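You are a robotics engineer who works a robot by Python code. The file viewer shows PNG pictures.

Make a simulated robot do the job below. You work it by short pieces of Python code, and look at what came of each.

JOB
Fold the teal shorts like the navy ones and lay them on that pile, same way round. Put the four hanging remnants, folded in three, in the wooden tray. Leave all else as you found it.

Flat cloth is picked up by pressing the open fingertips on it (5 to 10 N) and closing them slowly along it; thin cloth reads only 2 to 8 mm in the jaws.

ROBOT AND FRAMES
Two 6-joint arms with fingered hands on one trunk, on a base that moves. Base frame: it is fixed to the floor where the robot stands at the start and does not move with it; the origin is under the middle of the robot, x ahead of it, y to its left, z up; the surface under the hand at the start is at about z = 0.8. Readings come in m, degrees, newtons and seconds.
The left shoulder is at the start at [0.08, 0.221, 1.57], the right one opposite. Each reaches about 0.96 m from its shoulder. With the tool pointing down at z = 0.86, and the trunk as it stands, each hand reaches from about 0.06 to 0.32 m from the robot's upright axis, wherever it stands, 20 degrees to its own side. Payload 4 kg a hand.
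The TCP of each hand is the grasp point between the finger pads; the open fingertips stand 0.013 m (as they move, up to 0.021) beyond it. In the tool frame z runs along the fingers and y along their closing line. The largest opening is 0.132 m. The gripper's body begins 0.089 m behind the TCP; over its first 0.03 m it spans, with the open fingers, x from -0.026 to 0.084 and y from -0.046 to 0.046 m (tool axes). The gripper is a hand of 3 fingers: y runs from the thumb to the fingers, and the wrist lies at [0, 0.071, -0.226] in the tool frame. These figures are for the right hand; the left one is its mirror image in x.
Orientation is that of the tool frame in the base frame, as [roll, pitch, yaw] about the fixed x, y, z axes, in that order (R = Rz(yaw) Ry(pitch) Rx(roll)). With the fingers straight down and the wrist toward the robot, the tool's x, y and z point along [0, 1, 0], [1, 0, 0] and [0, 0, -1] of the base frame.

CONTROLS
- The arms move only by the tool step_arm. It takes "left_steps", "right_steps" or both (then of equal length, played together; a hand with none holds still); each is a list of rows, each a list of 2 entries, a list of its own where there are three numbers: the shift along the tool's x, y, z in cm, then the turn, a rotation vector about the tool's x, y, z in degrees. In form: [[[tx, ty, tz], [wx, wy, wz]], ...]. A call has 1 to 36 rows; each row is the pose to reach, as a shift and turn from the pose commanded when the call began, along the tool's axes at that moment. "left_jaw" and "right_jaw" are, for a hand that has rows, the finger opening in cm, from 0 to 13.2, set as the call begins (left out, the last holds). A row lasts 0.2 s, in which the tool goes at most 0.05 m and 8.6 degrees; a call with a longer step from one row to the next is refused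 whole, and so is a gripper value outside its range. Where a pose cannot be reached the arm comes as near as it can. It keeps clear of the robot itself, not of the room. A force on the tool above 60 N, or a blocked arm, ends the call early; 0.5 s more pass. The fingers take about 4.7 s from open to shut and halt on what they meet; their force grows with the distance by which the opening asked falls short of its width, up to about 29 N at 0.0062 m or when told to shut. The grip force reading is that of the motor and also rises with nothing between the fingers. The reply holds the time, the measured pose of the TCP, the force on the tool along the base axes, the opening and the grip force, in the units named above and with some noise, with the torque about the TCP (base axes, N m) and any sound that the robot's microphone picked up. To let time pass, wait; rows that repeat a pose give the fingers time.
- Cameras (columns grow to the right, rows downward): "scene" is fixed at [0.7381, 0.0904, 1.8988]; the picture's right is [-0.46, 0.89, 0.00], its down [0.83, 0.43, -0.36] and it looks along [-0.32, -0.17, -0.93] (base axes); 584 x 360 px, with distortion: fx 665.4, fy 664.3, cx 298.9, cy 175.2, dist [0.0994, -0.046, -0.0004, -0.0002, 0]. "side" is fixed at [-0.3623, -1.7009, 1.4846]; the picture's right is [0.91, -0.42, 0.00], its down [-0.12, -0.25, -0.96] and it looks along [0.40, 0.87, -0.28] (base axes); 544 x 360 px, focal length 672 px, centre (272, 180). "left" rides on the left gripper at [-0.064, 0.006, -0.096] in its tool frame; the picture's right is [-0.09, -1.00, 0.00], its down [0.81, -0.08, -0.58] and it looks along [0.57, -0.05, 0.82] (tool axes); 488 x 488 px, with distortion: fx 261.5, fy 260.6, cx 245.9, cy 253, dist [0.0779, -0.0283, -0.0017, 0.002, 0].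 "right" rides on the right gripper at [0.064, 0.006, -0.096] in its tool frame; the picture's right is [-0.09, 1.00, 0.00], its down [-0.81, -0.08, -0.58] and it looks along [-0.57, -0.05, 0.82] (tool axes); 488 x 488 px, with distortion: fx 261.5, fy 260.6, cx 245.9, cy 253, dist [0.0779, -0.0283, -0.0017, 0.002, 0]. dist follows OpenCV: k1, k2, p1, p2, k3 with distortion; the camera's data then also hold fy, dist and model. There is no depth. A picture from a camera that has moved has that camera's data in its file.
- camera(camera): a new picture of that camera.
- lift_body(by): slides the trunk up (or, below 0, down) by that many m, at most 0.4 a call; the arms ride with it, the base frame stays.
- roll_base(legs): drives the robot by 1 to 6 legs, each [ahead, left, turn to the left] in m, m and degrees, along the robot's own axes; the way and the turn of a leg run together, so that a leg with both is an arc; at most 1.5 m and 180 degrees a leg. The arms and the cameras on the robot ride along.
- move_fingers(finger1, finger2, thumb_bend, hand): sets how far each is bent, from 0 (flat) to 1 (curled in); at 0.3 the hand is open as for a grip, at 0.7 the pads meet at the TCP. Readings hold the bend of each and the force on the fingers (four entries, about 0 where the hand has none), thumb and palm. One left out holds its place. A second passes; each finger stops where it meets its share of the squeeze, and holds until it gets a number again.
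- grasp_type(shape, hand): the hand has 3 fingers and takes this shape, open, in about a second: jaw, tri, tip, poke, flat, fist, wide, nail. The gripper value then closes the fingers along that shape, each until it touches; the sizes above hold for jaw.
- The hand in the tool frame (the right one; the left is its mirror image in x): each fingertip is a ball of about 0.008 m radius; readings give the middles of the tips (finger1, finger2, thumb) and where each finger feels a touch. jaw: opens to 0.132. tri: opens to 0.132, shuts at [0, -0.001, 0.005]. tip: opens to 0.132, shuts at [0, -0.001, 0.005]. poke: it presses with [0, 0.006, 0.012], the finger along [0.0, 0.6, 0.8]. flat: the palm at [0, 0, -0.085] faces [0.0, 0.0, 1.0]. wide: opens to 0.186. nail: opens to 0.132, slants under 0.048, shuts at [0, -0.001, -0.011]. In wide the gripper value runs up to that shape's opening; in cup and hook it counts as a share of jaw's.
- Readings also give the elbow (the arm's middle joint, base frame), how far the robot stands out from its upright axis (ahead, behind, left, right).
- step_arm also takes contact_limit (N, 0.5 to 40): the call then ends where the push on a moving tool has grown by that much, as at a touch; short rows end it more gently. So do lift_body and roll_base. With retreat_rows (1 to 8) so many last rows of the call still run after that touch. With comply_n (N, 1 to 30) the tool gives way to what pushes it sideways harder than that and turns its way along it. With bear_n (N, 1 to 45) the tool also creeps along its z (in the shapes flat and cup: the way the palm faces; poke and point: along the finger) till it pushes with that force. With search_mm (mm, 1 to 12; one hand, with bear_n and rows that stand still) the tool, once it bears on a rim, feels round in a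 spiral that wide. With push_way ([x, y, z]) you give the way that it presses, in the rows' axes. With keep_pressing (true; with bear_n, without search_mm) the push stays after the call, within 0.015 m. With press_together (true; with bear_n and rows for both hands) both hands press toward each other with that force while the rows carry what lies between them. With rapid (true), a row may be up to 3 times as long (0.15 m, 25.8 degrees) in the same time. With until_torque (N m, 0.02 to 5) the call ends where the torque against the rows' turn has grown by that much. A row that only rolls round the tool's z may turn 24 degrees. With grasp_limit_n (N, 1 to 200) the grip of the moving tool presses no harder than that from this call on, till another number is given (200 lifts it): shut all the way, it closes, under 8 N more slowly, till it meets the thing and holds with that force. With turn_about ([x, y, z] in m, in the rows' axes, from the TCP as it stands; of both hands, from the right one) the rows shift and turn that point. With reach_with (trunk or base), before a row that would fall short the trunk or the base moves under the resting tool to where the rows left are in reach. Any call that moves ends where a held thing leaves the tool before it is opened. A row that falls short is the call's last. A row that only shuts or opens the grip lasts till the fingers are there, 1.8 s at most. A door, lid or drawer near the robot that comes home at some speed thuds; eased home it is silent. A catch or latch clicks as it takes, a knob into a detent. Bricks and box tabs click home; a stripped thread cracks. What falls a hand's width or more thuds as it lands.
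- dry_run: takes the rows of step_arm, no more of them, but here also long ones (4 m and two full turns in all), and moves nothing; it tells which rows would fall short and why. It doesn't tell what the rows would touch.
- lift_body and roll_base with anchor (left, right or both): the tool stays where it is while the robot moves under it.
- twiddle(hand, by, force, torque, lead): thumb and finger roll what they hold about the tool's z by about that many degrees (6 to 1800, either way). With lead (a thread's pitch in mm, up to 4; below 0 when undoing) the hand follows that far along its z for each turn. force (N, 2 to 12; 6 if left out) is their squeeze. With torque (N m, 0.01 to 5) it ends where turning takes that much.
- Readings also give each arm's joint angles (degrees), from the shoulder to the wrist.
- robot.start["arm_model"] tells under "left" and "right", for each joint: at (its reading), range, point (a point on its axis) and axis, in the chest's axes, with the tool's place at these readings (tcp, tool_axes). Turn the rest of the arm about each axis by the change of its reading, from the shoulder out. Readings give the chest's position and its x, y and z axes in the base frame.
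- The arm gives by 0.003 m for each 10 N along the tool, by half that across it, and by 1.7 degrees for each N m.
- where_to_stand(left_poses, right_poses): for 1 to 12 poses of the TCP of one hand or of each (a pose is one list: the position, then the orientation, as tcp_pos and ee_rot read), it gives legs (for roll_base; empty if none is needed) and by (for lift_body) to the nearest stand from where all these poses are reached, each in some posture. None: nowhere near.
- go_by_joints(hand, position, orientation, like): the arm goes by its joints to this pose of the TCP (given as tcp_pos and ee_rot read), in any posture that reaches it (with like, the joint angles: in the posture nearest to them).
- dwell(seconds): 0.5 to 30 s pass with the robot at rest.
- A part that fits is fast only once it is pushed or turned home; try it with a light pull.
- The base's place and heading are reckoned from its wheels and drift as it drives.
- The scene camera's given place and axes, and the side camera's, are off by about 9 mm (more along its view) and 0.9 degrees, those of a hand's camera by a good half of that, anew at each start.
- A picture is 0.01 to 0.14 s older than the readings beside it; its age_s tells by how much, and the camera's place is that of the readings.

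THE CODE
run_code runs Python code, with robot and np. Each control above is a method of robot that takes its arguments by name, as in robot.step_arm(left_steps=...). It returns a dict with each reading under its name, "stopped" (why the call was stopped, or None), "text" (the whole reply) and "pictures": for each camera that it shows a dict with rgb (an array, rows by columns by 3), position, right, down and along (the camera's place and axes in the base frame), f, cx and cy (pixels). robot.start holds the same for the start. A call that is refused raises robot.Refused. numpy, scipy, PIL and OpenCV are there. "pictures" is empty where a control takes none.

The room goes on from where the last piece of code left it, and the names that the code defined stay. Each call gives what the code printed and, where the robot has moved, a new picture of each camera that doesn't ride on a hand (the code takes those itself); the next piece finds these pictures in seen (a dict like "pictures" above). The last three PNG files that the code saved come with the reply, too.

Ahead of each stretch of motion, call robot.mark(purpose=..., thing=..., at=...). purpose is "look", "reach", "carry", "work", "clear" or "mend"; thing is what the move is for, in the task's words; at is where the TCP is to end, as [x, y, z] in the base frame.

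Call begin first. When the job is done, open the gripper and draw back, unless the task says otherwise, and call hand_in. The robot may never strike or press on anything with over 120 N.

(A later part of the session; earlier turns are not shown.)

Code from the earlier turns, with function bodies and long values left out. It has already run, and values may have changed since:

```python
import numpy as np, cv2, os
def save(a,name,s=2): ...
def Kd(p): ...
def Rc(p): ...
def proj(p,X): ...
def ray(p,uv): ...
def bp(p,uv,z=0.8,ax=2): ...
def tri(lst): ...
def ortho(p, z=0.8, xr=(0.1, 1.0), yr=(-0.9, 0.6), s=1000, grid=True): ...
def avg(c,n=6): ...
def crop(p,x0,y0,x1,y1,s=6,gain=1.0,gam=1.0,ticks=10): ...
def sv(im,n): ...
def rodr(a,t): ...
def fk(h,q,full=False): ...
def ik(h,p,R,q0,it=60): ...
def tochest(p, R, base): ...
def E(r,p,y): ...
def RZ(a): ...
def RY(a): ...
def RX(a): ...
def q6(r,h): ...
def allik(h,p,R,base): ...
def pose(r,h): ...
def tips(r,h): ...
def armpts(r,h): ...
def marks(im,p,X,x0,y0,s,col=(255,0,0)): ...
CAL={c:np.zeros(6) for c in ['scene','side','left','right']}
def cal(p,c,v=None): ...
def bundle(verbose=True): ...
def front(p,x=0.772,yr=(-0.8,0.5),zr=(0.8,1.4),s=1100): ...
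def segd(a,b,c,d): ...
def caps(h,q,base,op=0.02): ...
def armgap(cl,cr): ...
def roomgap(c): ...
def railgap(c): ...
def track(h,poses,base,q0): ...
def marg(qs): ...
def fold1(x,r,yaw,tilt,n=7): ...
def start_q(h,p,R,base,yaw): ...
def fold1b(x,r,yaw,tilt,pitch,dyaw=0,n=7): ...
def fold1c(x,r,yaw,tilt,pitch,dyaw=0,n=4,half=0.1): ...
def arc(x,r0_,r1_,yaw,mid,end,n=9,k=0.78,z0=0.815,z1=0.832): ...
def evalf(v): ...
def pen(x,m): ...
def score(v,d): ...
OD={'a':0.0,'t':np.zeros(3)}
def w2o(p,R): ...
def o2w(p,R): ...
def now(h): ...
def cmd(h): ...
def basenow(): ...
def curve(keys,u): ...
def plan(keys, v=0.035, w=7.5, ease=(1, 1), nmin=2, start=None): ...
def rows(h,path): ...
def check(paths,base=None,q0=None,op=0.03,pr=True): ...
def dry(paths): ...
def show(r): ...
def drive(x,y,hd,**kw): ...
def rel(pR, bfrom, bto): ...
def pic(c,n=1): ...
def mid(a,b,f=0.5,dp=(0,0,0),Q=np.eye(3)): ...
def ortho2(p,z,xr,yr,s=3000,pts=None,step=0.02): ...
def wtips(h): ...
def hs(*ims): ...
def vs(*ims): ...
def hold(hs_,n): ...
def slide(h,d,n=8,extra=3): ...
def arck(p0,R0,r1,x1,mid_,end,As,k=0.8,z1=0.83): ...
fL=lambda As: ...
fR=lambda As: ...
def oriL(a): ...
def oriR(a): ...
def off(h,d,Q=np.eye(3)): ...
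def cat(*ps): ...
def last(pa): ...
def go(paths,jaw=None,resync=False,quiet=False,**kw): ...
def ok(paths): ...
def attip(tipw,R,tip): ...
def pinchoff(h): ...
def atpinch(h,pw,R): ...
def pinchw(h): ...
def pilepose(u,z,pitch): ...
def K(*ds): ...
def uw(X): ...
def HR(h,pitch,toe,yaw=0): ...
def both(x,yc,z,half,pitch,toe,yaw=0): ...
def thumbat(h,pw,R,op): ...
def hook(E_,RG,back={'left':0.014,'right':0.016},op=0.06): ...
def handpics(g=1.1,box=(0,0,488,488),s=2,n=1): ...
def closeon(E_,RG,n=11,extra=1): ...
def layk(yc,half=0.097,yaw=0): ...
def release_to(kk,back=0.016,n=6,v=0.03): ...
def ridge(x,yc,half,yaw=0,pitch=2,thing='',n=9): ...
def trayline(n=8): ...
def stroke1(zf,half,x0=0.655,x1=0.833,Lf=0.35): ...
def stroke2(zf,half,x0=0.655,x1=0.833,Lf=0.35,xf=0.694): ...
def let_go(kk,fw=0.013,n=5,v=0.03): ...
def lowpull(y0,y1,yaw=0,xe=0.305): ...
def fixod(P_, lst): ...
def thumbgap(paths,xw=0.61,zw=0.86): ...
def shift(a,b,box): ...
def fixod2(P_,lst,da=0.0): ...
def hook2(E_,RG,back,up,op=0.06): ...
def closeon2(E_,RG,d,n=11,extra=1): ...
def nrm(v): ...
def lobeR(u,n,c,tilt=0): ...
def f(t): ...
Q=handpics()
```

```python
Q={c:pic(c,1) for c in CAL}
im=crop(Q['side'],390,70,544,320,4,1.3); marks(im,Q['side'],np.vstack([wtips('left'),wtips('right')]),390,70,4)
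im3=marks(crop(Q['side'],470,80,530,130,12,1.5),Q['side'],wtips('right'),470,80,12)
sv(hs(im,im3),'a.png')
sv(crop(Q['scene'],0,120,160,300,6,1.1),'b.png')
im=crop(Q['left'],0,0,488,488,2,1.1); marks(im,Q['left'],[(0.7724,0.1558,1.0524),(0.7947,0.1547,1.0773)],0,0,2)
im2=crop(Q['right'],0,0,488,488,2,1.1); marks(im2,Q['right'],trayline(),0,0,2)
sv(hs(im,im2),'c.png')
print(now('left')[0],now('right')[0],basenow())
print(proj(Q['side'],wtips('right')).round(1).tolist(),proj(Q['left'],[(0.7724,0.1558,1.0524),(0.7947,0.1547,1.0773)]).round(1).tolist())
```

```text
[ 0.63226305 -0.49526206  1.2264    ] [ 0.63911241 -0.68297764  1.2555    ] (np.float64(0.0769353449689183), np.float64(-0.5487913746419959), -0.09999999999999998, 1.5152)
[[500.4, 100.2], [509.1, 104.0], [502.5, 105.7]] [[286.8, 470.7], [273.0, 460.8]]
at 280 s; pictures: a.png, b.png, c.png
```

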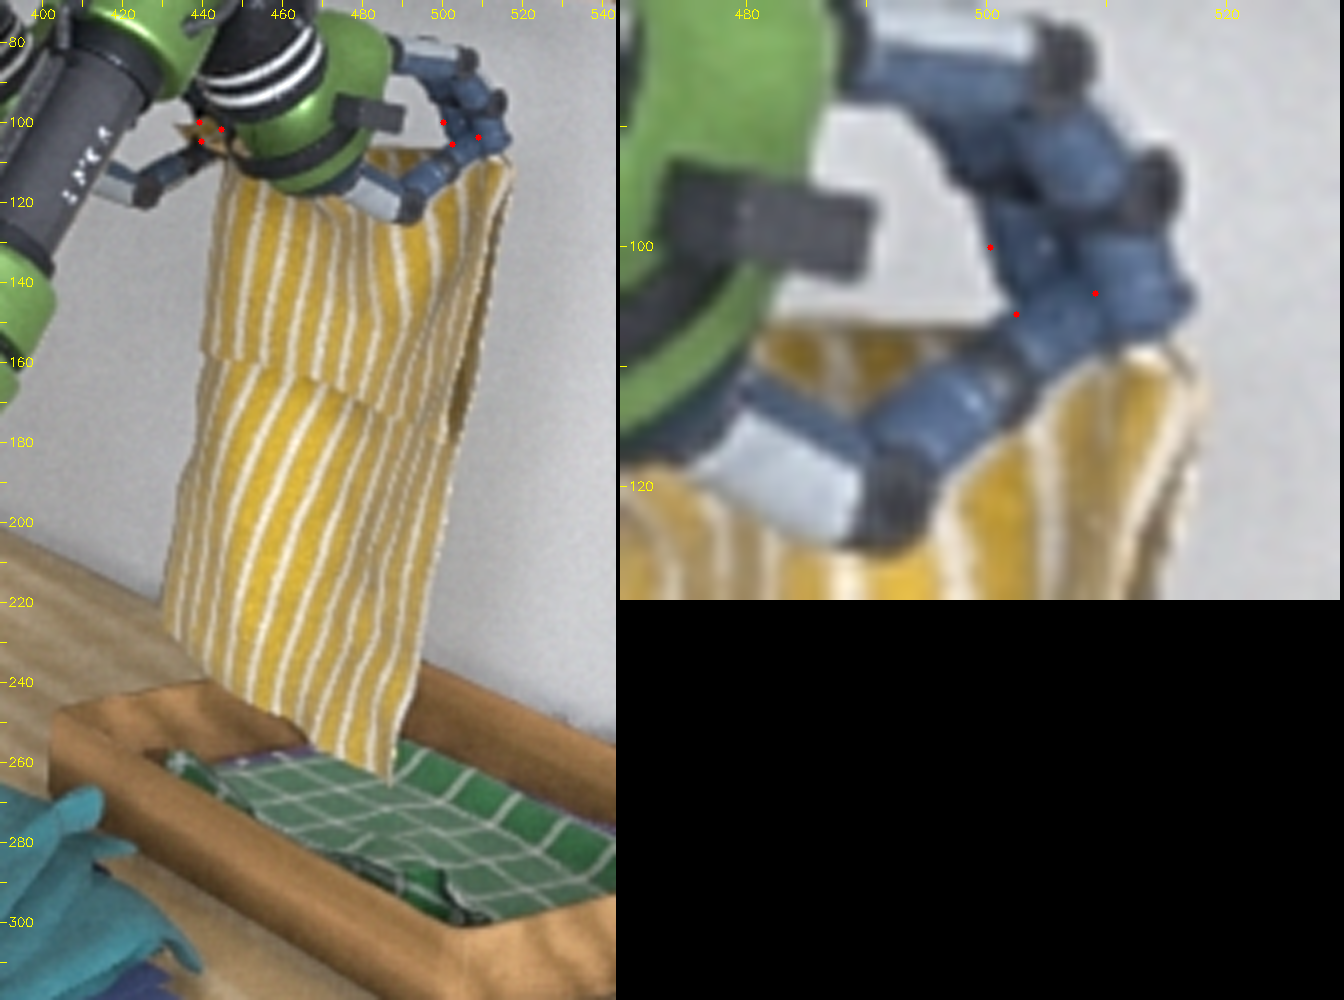

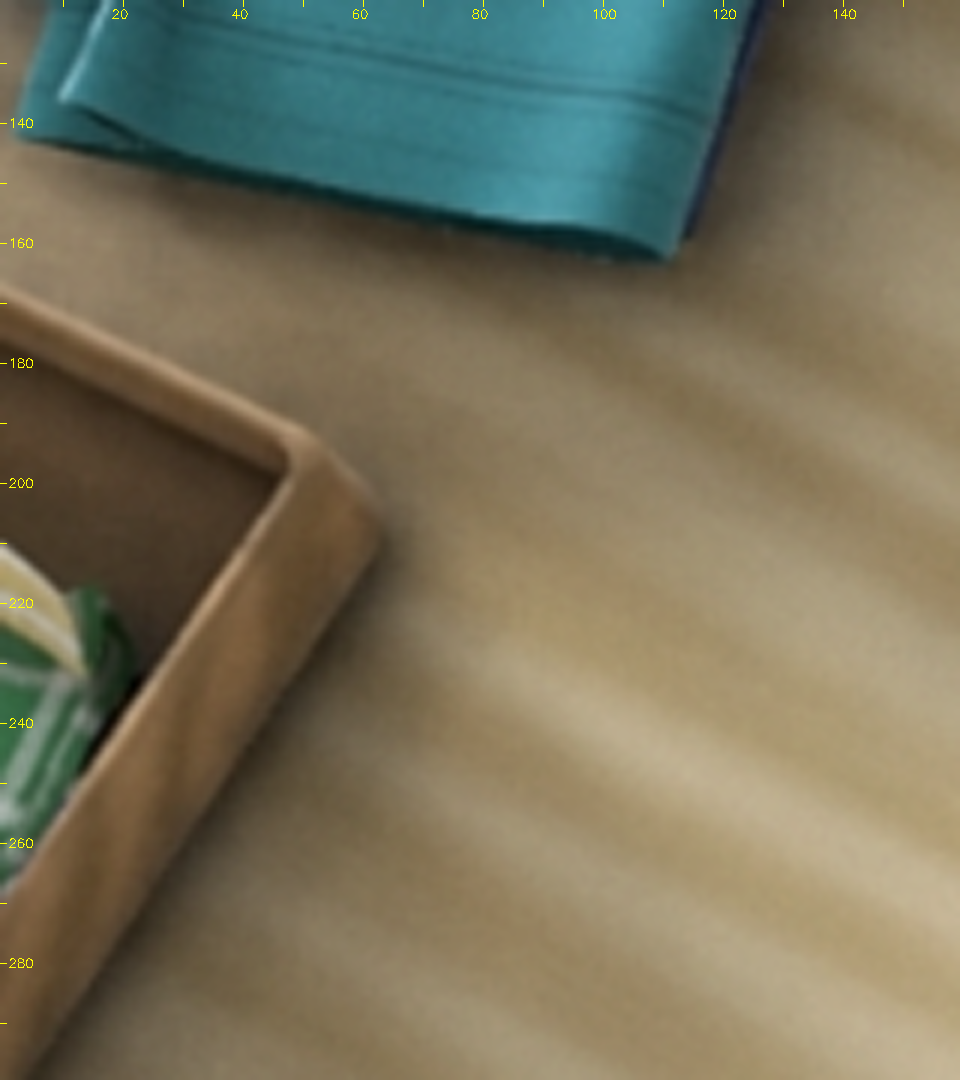

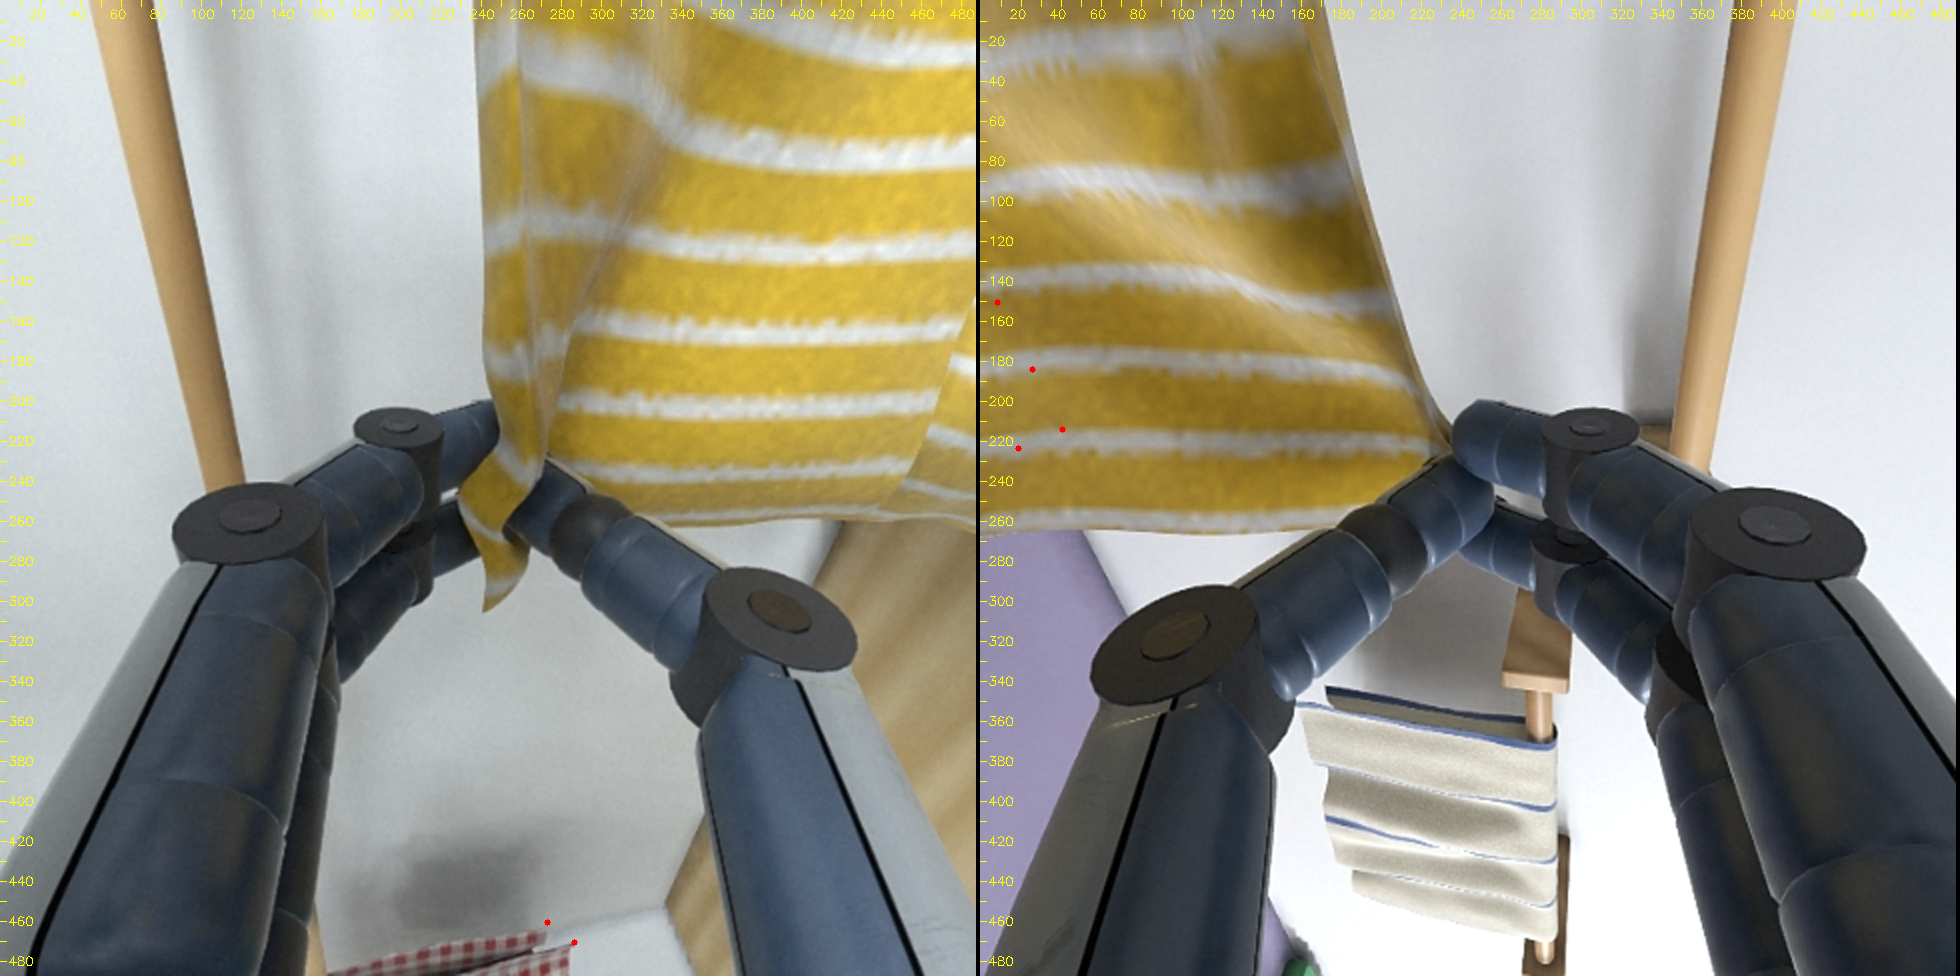

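```python
OD['t']=OD['t']+np.array([0.007,-0.001,0]); print(cmd('left')[0],cmd('right')[0],basenow())
print('B left',tri([(Q['scene'],(14,233)),(Q['side'],(430,229))]),'B right',bp(Q['side'],[(487,266)],0.89).round(3),'A',bp(Q['side'],[(439.5,158)],1.088).round(3),bp(Q['side'],[(502,180)],1.098).round(3))
def yk(x,yc,z,pitch,dx,dz,w=0.184,pl=None):
    return {'left':(np.array([x+dx,yc+w/2,z+dz]),HR('left',pl if pl is not None else pitch,5)),'right':(np.array([x,yc-w/2,z]),HR('right',pitch,5))}
kk=K(yk(0.646,-0.607,1.225,75,-0.012,-0.044),yk(0.655,-0.611,1.193,72,-0.012,-0.044),yk(0.745,-0.611,1.137,66,-0.011,-0.043),yk(0.836,-0.609,1.079,61,-0.009,-0.041))
pa=plan(kk,v=0.02); check(pa,op=0.0); print(ok(pa)); print([round(float(np.linalg.norm(a[0]-b[0])),3) for a,b in zip(pa['left'],pa['right'])])
```

```text
[ 0.63926305 -0.49626206  1.2264    ] [ 0.64611241 -0.68397764  1.2555    ] (np.float64(0.0839353449689183), np.float64(-0.5497913746419959), -0.09999999999999998, 1.5152)
B left (array([ 0.68014529, -0.43687277,  0.89282309]), [0.0007, 0.0007]) B right [[ 0.651 -0.672  0.89 ]] A [[ 0.662 -0.473  1.088]] [[ 0.636 -0.705  1.098]]
left n 17 err 0.0001 margin 14 |q5|min 79 elbow min 76 max dq 5 end [-19.0, 24.0, 76.0, -5.0, -79.0, 14.0]
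right n 17 err 0.0002 margin 8 |q5|min 87 elbow min 86 max dq 5 end [-6.0, 22.0, 86.0, -0.0, -87.0, 1.0]
armgap 0.033 room 0.096 rail -0.027
True
[0.19, 0.19, 0.189, 0.19, 0.19, 0.19, 0.189, 0.189, 0.189, 0.189, 0.189, 0.189, 0.189, 0.189, 0.189, 0.189, 0.189]
at 280 s; pictures: scene, side
```

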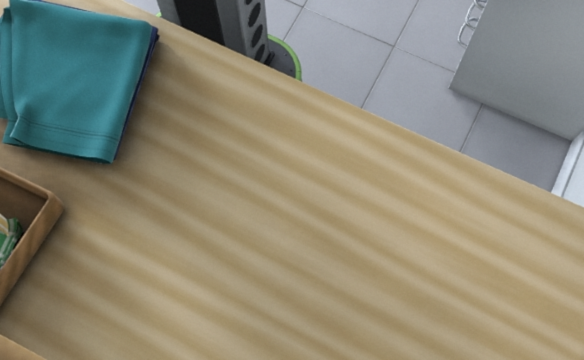

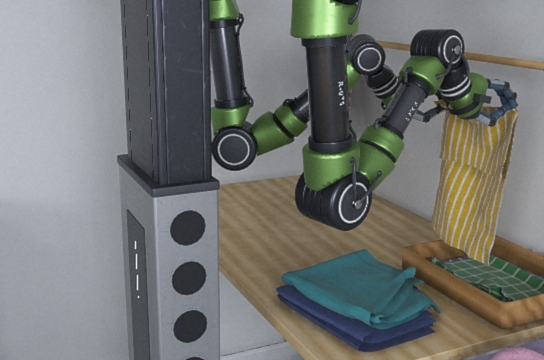

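```python
kk=K(yk(0.646,-0.611,1.258,77,-0.013,-0.044))
pa=plan(kk,v=0.006); check(pa,op=0.0); assert ok(pa)
robot.mark(purpose='carry',thing='yellow remnant',at=last(pa)['left'][0].round(3).tolist())
go(pa)
```

```text
left n 7 err 0.0000 margin 14 |q5|min 97 elbow min 131 max dq 1 end [-33.0, -1.0, 131.0, -16.0, -97.0, 21.0]
right n 7 err 0.0000 margin 7 |q5|min 102 elbow min 140 max dq 1 end [-10.0, -1.0, 140.0, -3.0, -103.0, 3.0]
armgap 0.032 room 0.280 rail 0.083
t 281.8 stopped None base [0.0657, -0.5619, -1.0] chest z 1.5152
  left [0.6336, -0.5209, 1.2135] [103.0, 0.2, 84.0] F [4.0, 0.8, -0.2] w 0.0 gf 28.9 ff [0.0, 0.0, 0.0, 0.0, 0.0, 0.0] tips [[-0.0119, 0.0047, 0.0052], [0.0112, 0.0053, 0.0056], [0.0004, -0.0048, 0.003]] q [-33.0, -1.0, 132.0, -16.0, -97.0, 21.0]
  right [0.6466, -0.7049, 1.2576] [102.8, 0.2, 94.0] F [-4.8, 1.2, 1.2] w 0.0 gf 28.9 ff [0.1, 0.1, 0.0, 0.1, 0.0, 0.1] tips [[0.0121, 0.0038, 0.0055], [-0.0121, -0.0006, 0.0051], [0.0007, -0.0064, 0.0023]] q [-10.0, -1.0, 141.0, -3.0, -103.0, 3.0]
   ["left joints allow a turn about the tool's z of: [210.0, -130.0]", "right joints allow a turn about the tool's z of: [160.0, -170.0]"]
at 282 s; pictures: scene, side
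```

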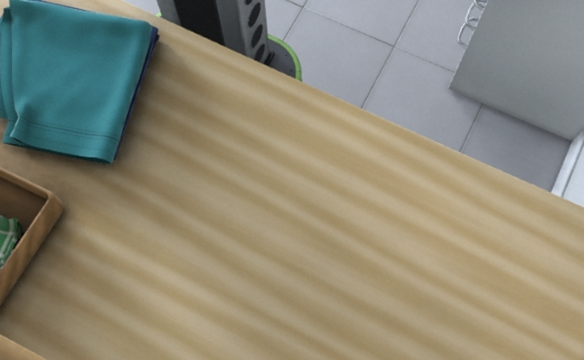

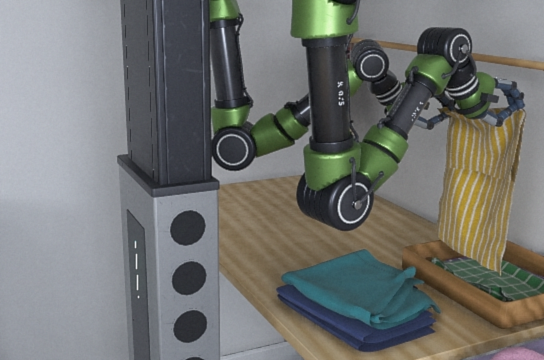

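```python
Q={c:pic(c,1) for c in CAL}
im=crop(Q['side'],400,140,544,320,6,1.3); marks(im,Q['side'],[(0.665,-0.478,0.885),(0.665,-0.718,0.885)],400,140,6)
sv(hs(im,crop(Q['scene'],0,150,120,300,6,1.1)),'a.png')
```

```text
at 282 s; pictures: a.png
```

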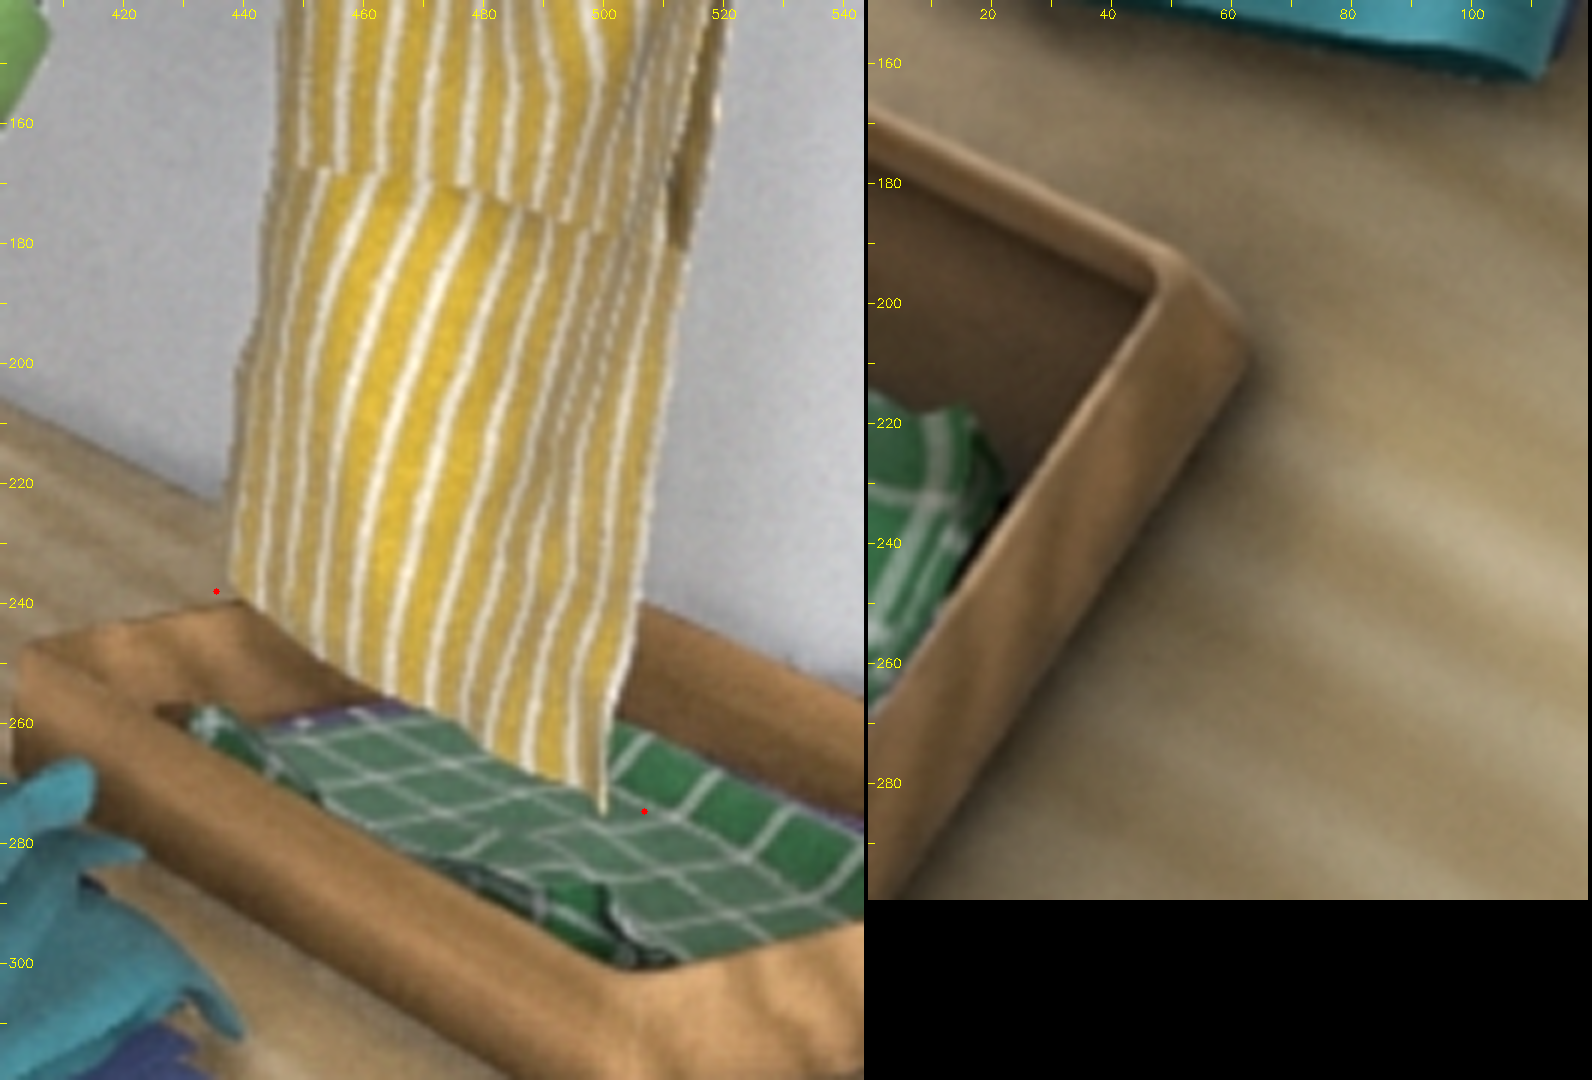

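```python
kk=K(yk(0.647,-0.611,1.222,75,-0.013,-0.044),yk(0.657,-0.611,1.192,72,-0.013,-0.044),yk(0.745,-0.610,1.137,66,-0.011,-0.043),yk(0.835,-0.608,1.079,61,-0.009,-0.041))
pa=plan(kk,v=0.02); check(pa,op=0.0); assert ok(pa)
robot.mark(purpose='work',thing='yellow remnant',at=last(pa)['left'][0].round(3).tolist())
go(pa)
Q=handpics()
sv(hs(crop(Q['side'],400,160,544,320,7,1.3),crop(Q['scene'],0,170,90,330,7,1.2)),'b.png')
sv(hs(*[ortho2(Q[h],0.818,(0.58,0.90),(-0.78,-0.42),2500) for h in ['scene','side']]),'c.png')
```

```text
left n 16 err 0.0001 margin 16 |q5|min 80 elbow min 76 max dq 5 end [-19.0, 24.0, 76.0, -5.0, -80.0, 14.0]
right n 16 err 0.0001 margin 7 |q5|min 87 elbow min 86 max dq 5 end [-6.0, 22.0, 86.0, -0.0, -87.0, 1.0]
armgap 0.034 room 0.097 rail -0.026
t 285.5 stopped None base [0.0657, -0.5619, -1.0] chest z 1.5152
  left [0.8265, -0.5171, 1.0382] [118.8, 0.0, 84.4] F [3.2, 1.1, 0.4] w 0.0 gf 29.1 ff [0.0, 0.1, 0.0, 0.0, 0.2, 0.1] tips [[-0.012, 0.0048, 0.0061], [0.0125, 0.0065, 0.0055], [0.0004, -0.0048, 0.003]] q [-19.0, 23.0, 78.0, -5.0, -80.0, 15.0]
  right [0.8359, -0.7018, 1.0791] [118.9, 0.0, 93.9] F [-4.2, 0.1, 1.9] w 0.0 gf 29.2 ff [0.1, 0.1, 0.1, 0.0, 0.0, 0.1] tips [[0.0119, -0.0011, 0.0033], [-0.0121, 0.0009, 0.0049], [0.0003, -0.0031, 0.0001]] q [-6.0, 21.0, 87.0, -0.0, -87.0, 1.0]
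   ["left joints allow a turn about the tool's z of: [190.0, -140.0]", "right joints allow a turn about the tool's z of: [160.0, -170.0]"]
at 286 s; pictures: scene, side, a.png, b.png, c.png
```

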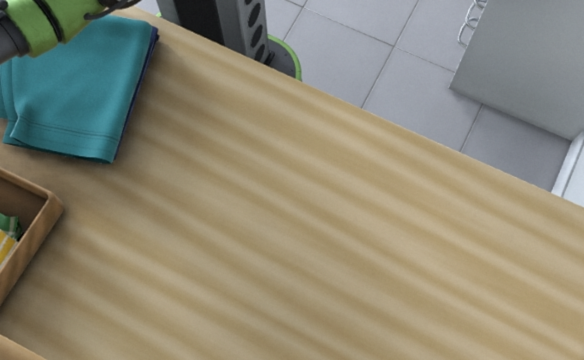

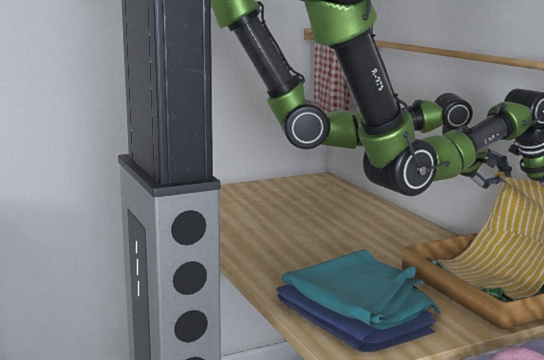

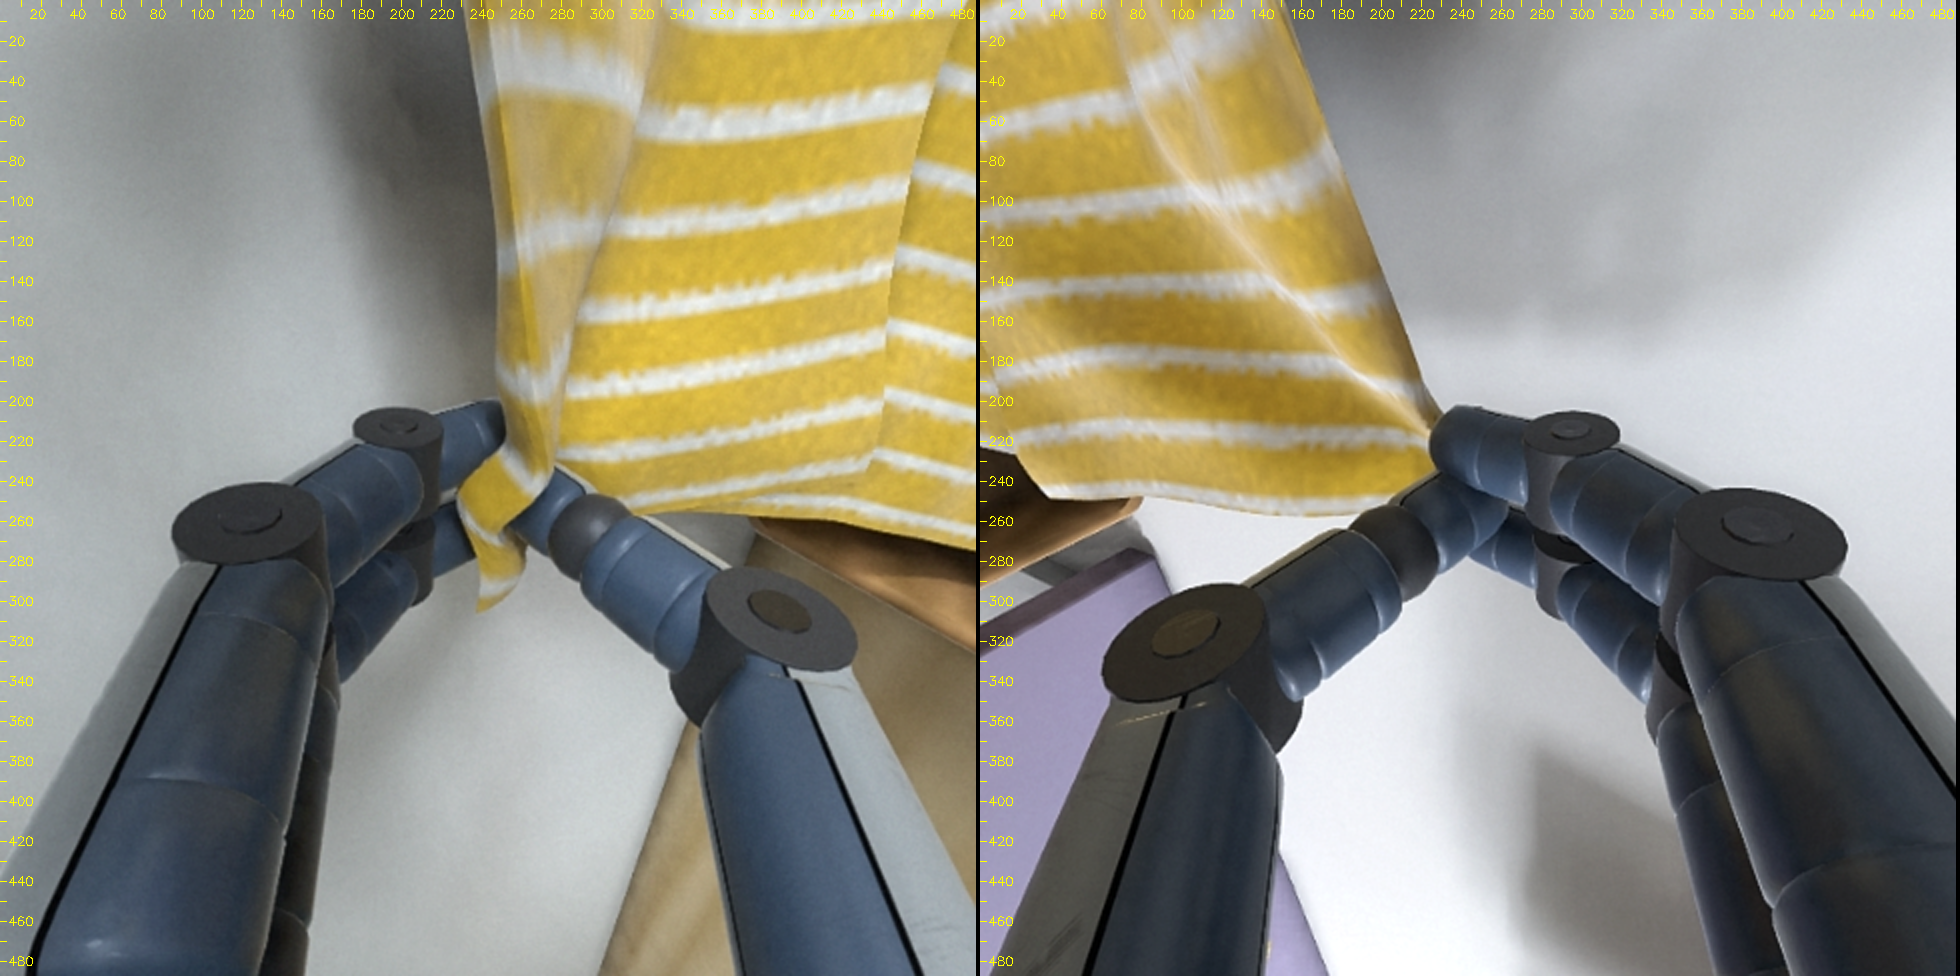

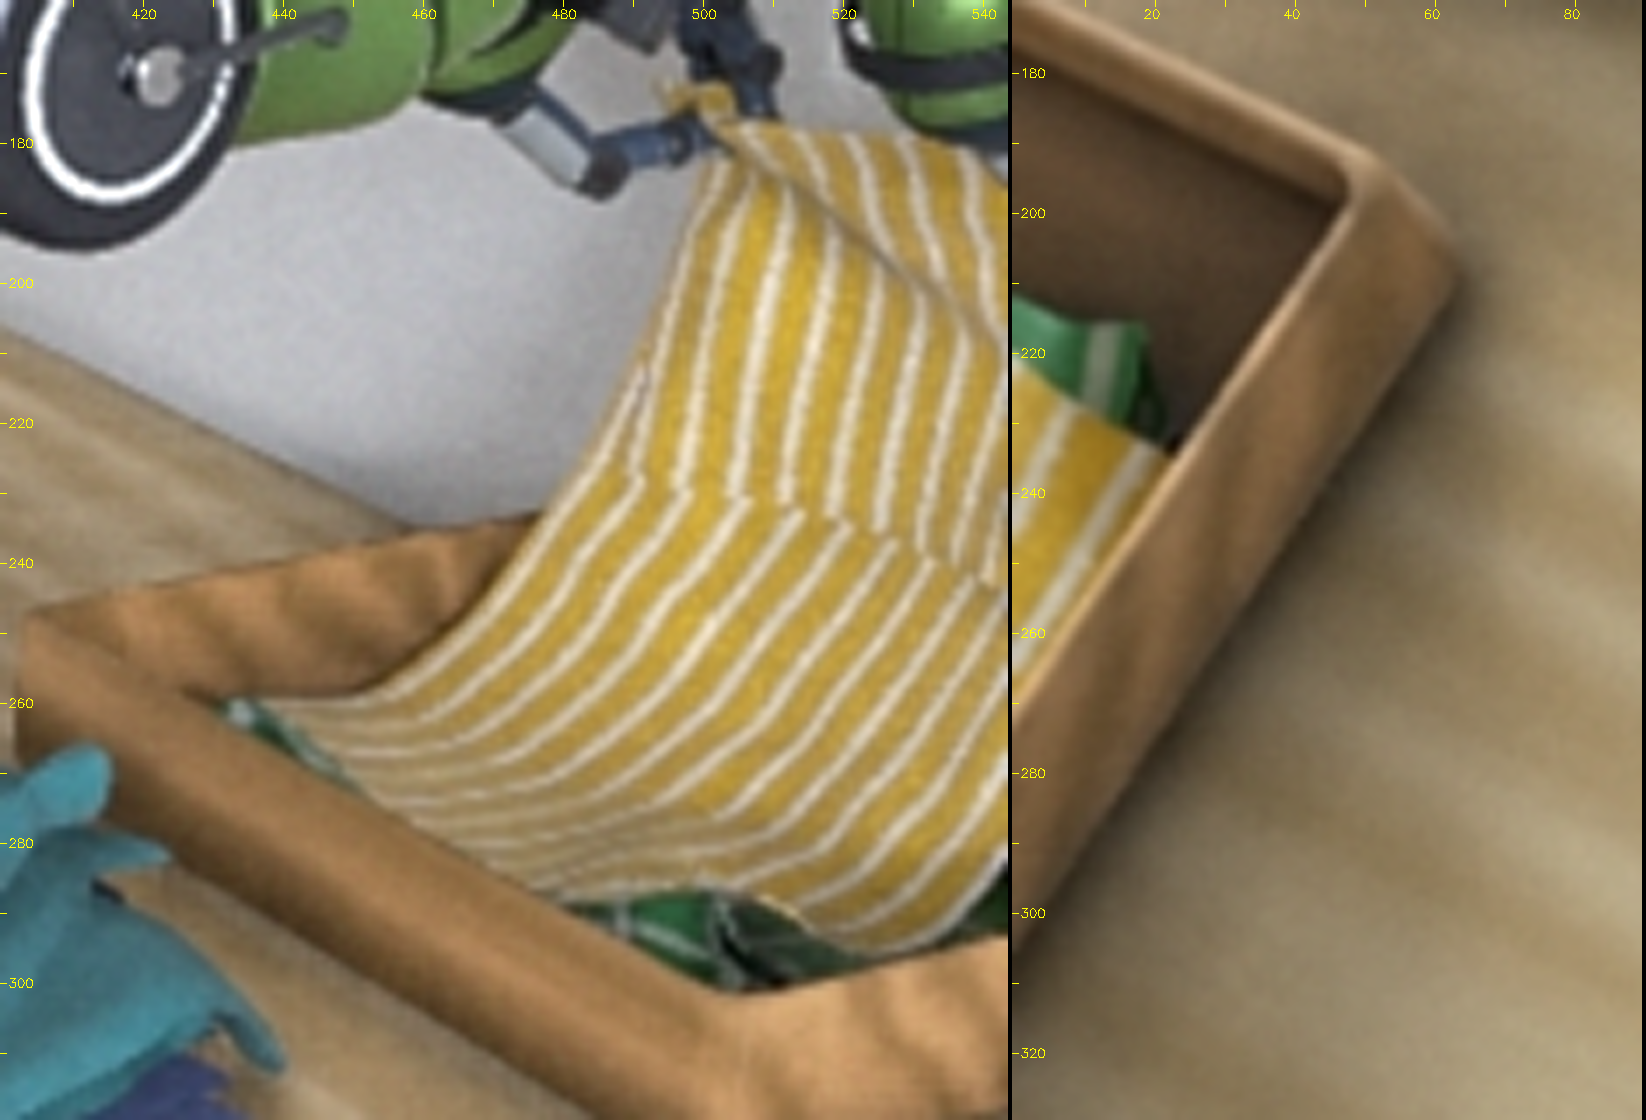

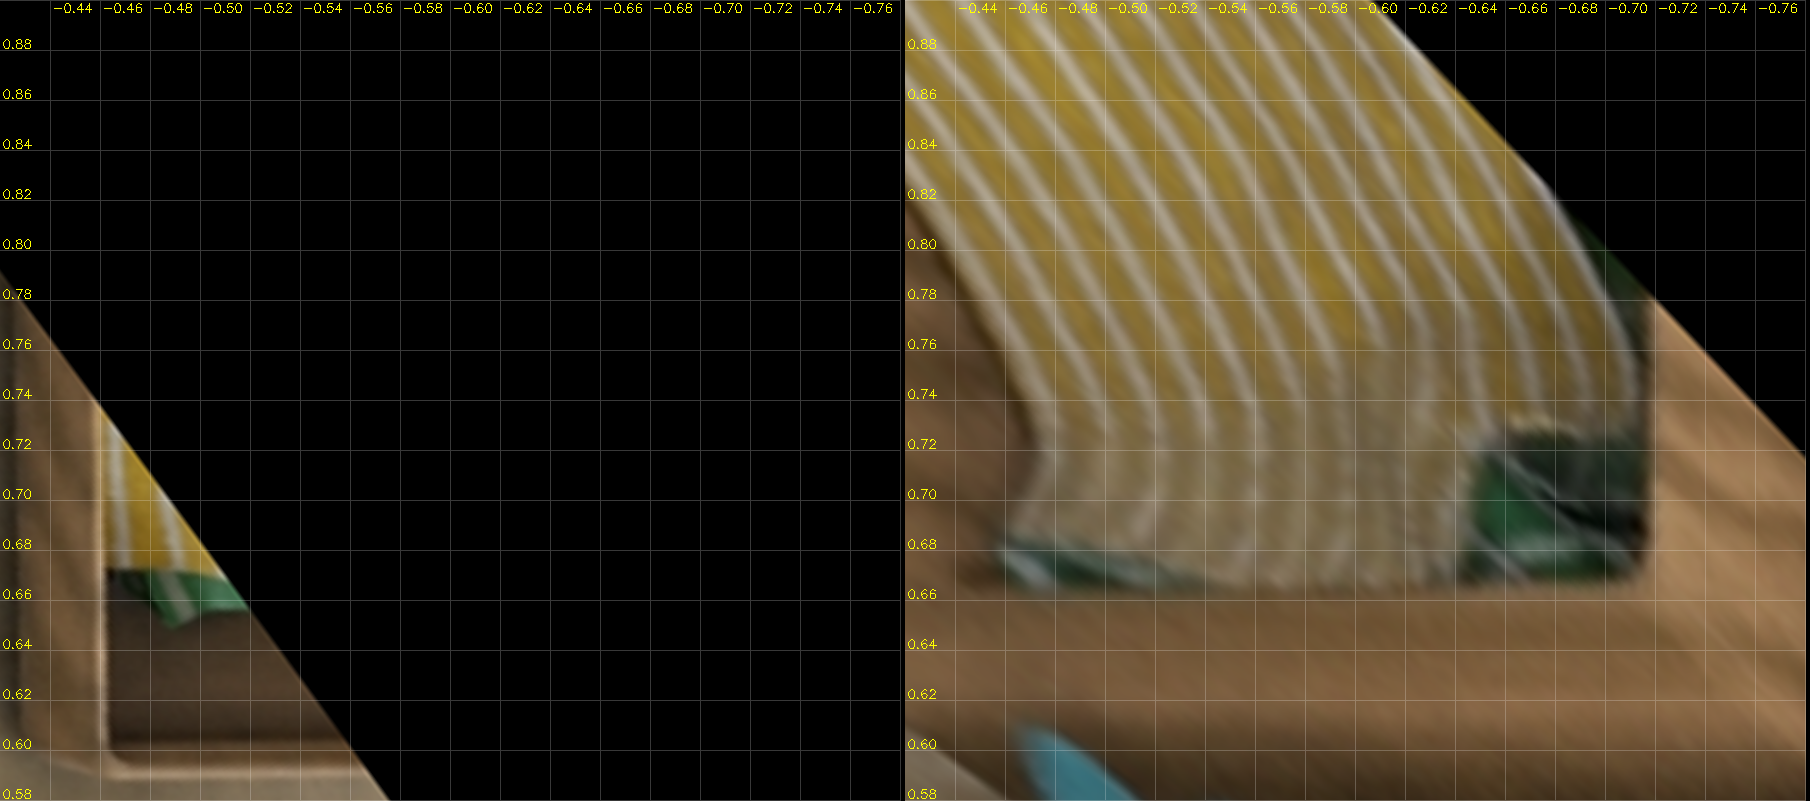

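```python
Qd=pic('side',8)
sv(crop(Qd,465,262,544,308,22,1.35),'a.png')
```

```text
at 286 s; pictures: a.png
```

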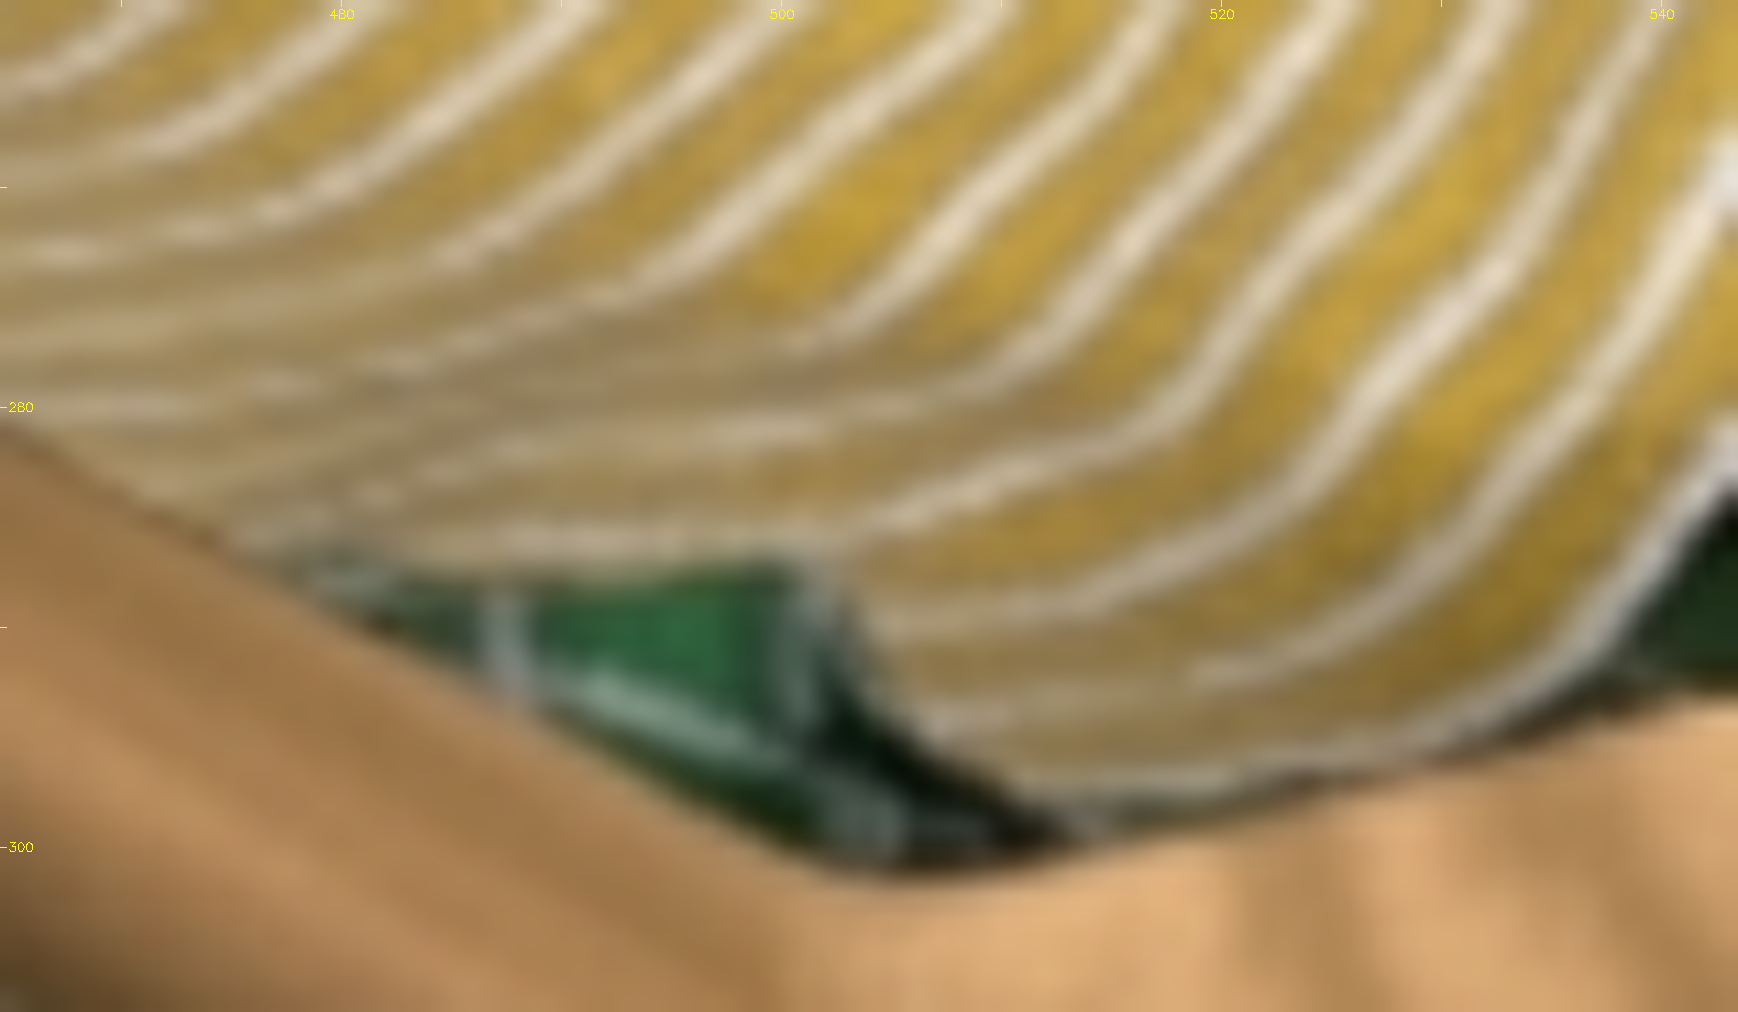

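```python
kk=K(yk(0.839,-0.608,1.04,57,-0.008,-0.040),yk(0.837,-0.608,0.996,52,-0.006,-0.038))
pa=plan(kk,v=0.018); check(pa,op=0.0); assert ok(pa)
robot.mark(purpose='work',thing='yellow remnant',at=last(pa)['left'][0].round(3).tolist())
go(pa)
Q=handpics()
sv(hs(crop(Q['side'],400,160,544,320,7,1.3),crop(Q['scene'],0,170,90,330,7,1.2)),'b.png')
sv(hs(*[ortho2(Q[h],0.82,(0.62,0.92),(-0.78,-0.42),1700) for h in ['left','right','side']]),'c.png')
```

```text
left n 7 err 0.0001 margin 36 |q5|min 75 elbow min 56 max dq 4 end [-18.0, 30.0, 56.0, -3.0, -75.0, 14.0]
right n 7 err 0.0001 margin 29 |q5|min 83 elbow min 69 max dq 3 end [-6.0, 26.0, 69.0, -0.0, -83.0, 1.0]
armgap 0.030 room 0.085 rail -0.038
t 288.3 stopped None base [0.0657, -0.5619, -1.0] chest z 1.5152
  left [0.8313, -0.517, 0.9578] [127.7, 0.1, 84.3] F [3.1, 1.5, 0.6] w 0.0 gf 29.1 ff [0.1, 0.1, 0.0, 0.0, 0.0, 0.1] tips [[-0.012, 0.0048, 0.0061], [0.0125, 0.0065, 0.0055], [0.0, -0.0041, 0.0043]] q [-18.0, 29.0, 58.0, -3.0, -75.0, 14.0]
  right [0.838, -0.7021, 0.9961] [127.7, -0.2, 93.8] F [-3.6, 0.0, 1.9] w 0.0 gf 28.5 ff [0.0, 0.0, 0.1, 0.1, 0.0, 0.0] tips [[0.0119, -0.0011, 0.0033], [-0.0121, 0.0009, 0.0049], [0.0003, -0.0031, 0.0001]] q [-6.0, 25.0, 71.0, -0.0, -84.0, 1.0]
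   ["left joints allow a turn about the tool's z of: [190.0, -140.0]", "right joints allow a turn about the tool's z of: [160.0, -170.0]"]
at 289 s; pictures: scene, side, a.png, b.png, c.png
```

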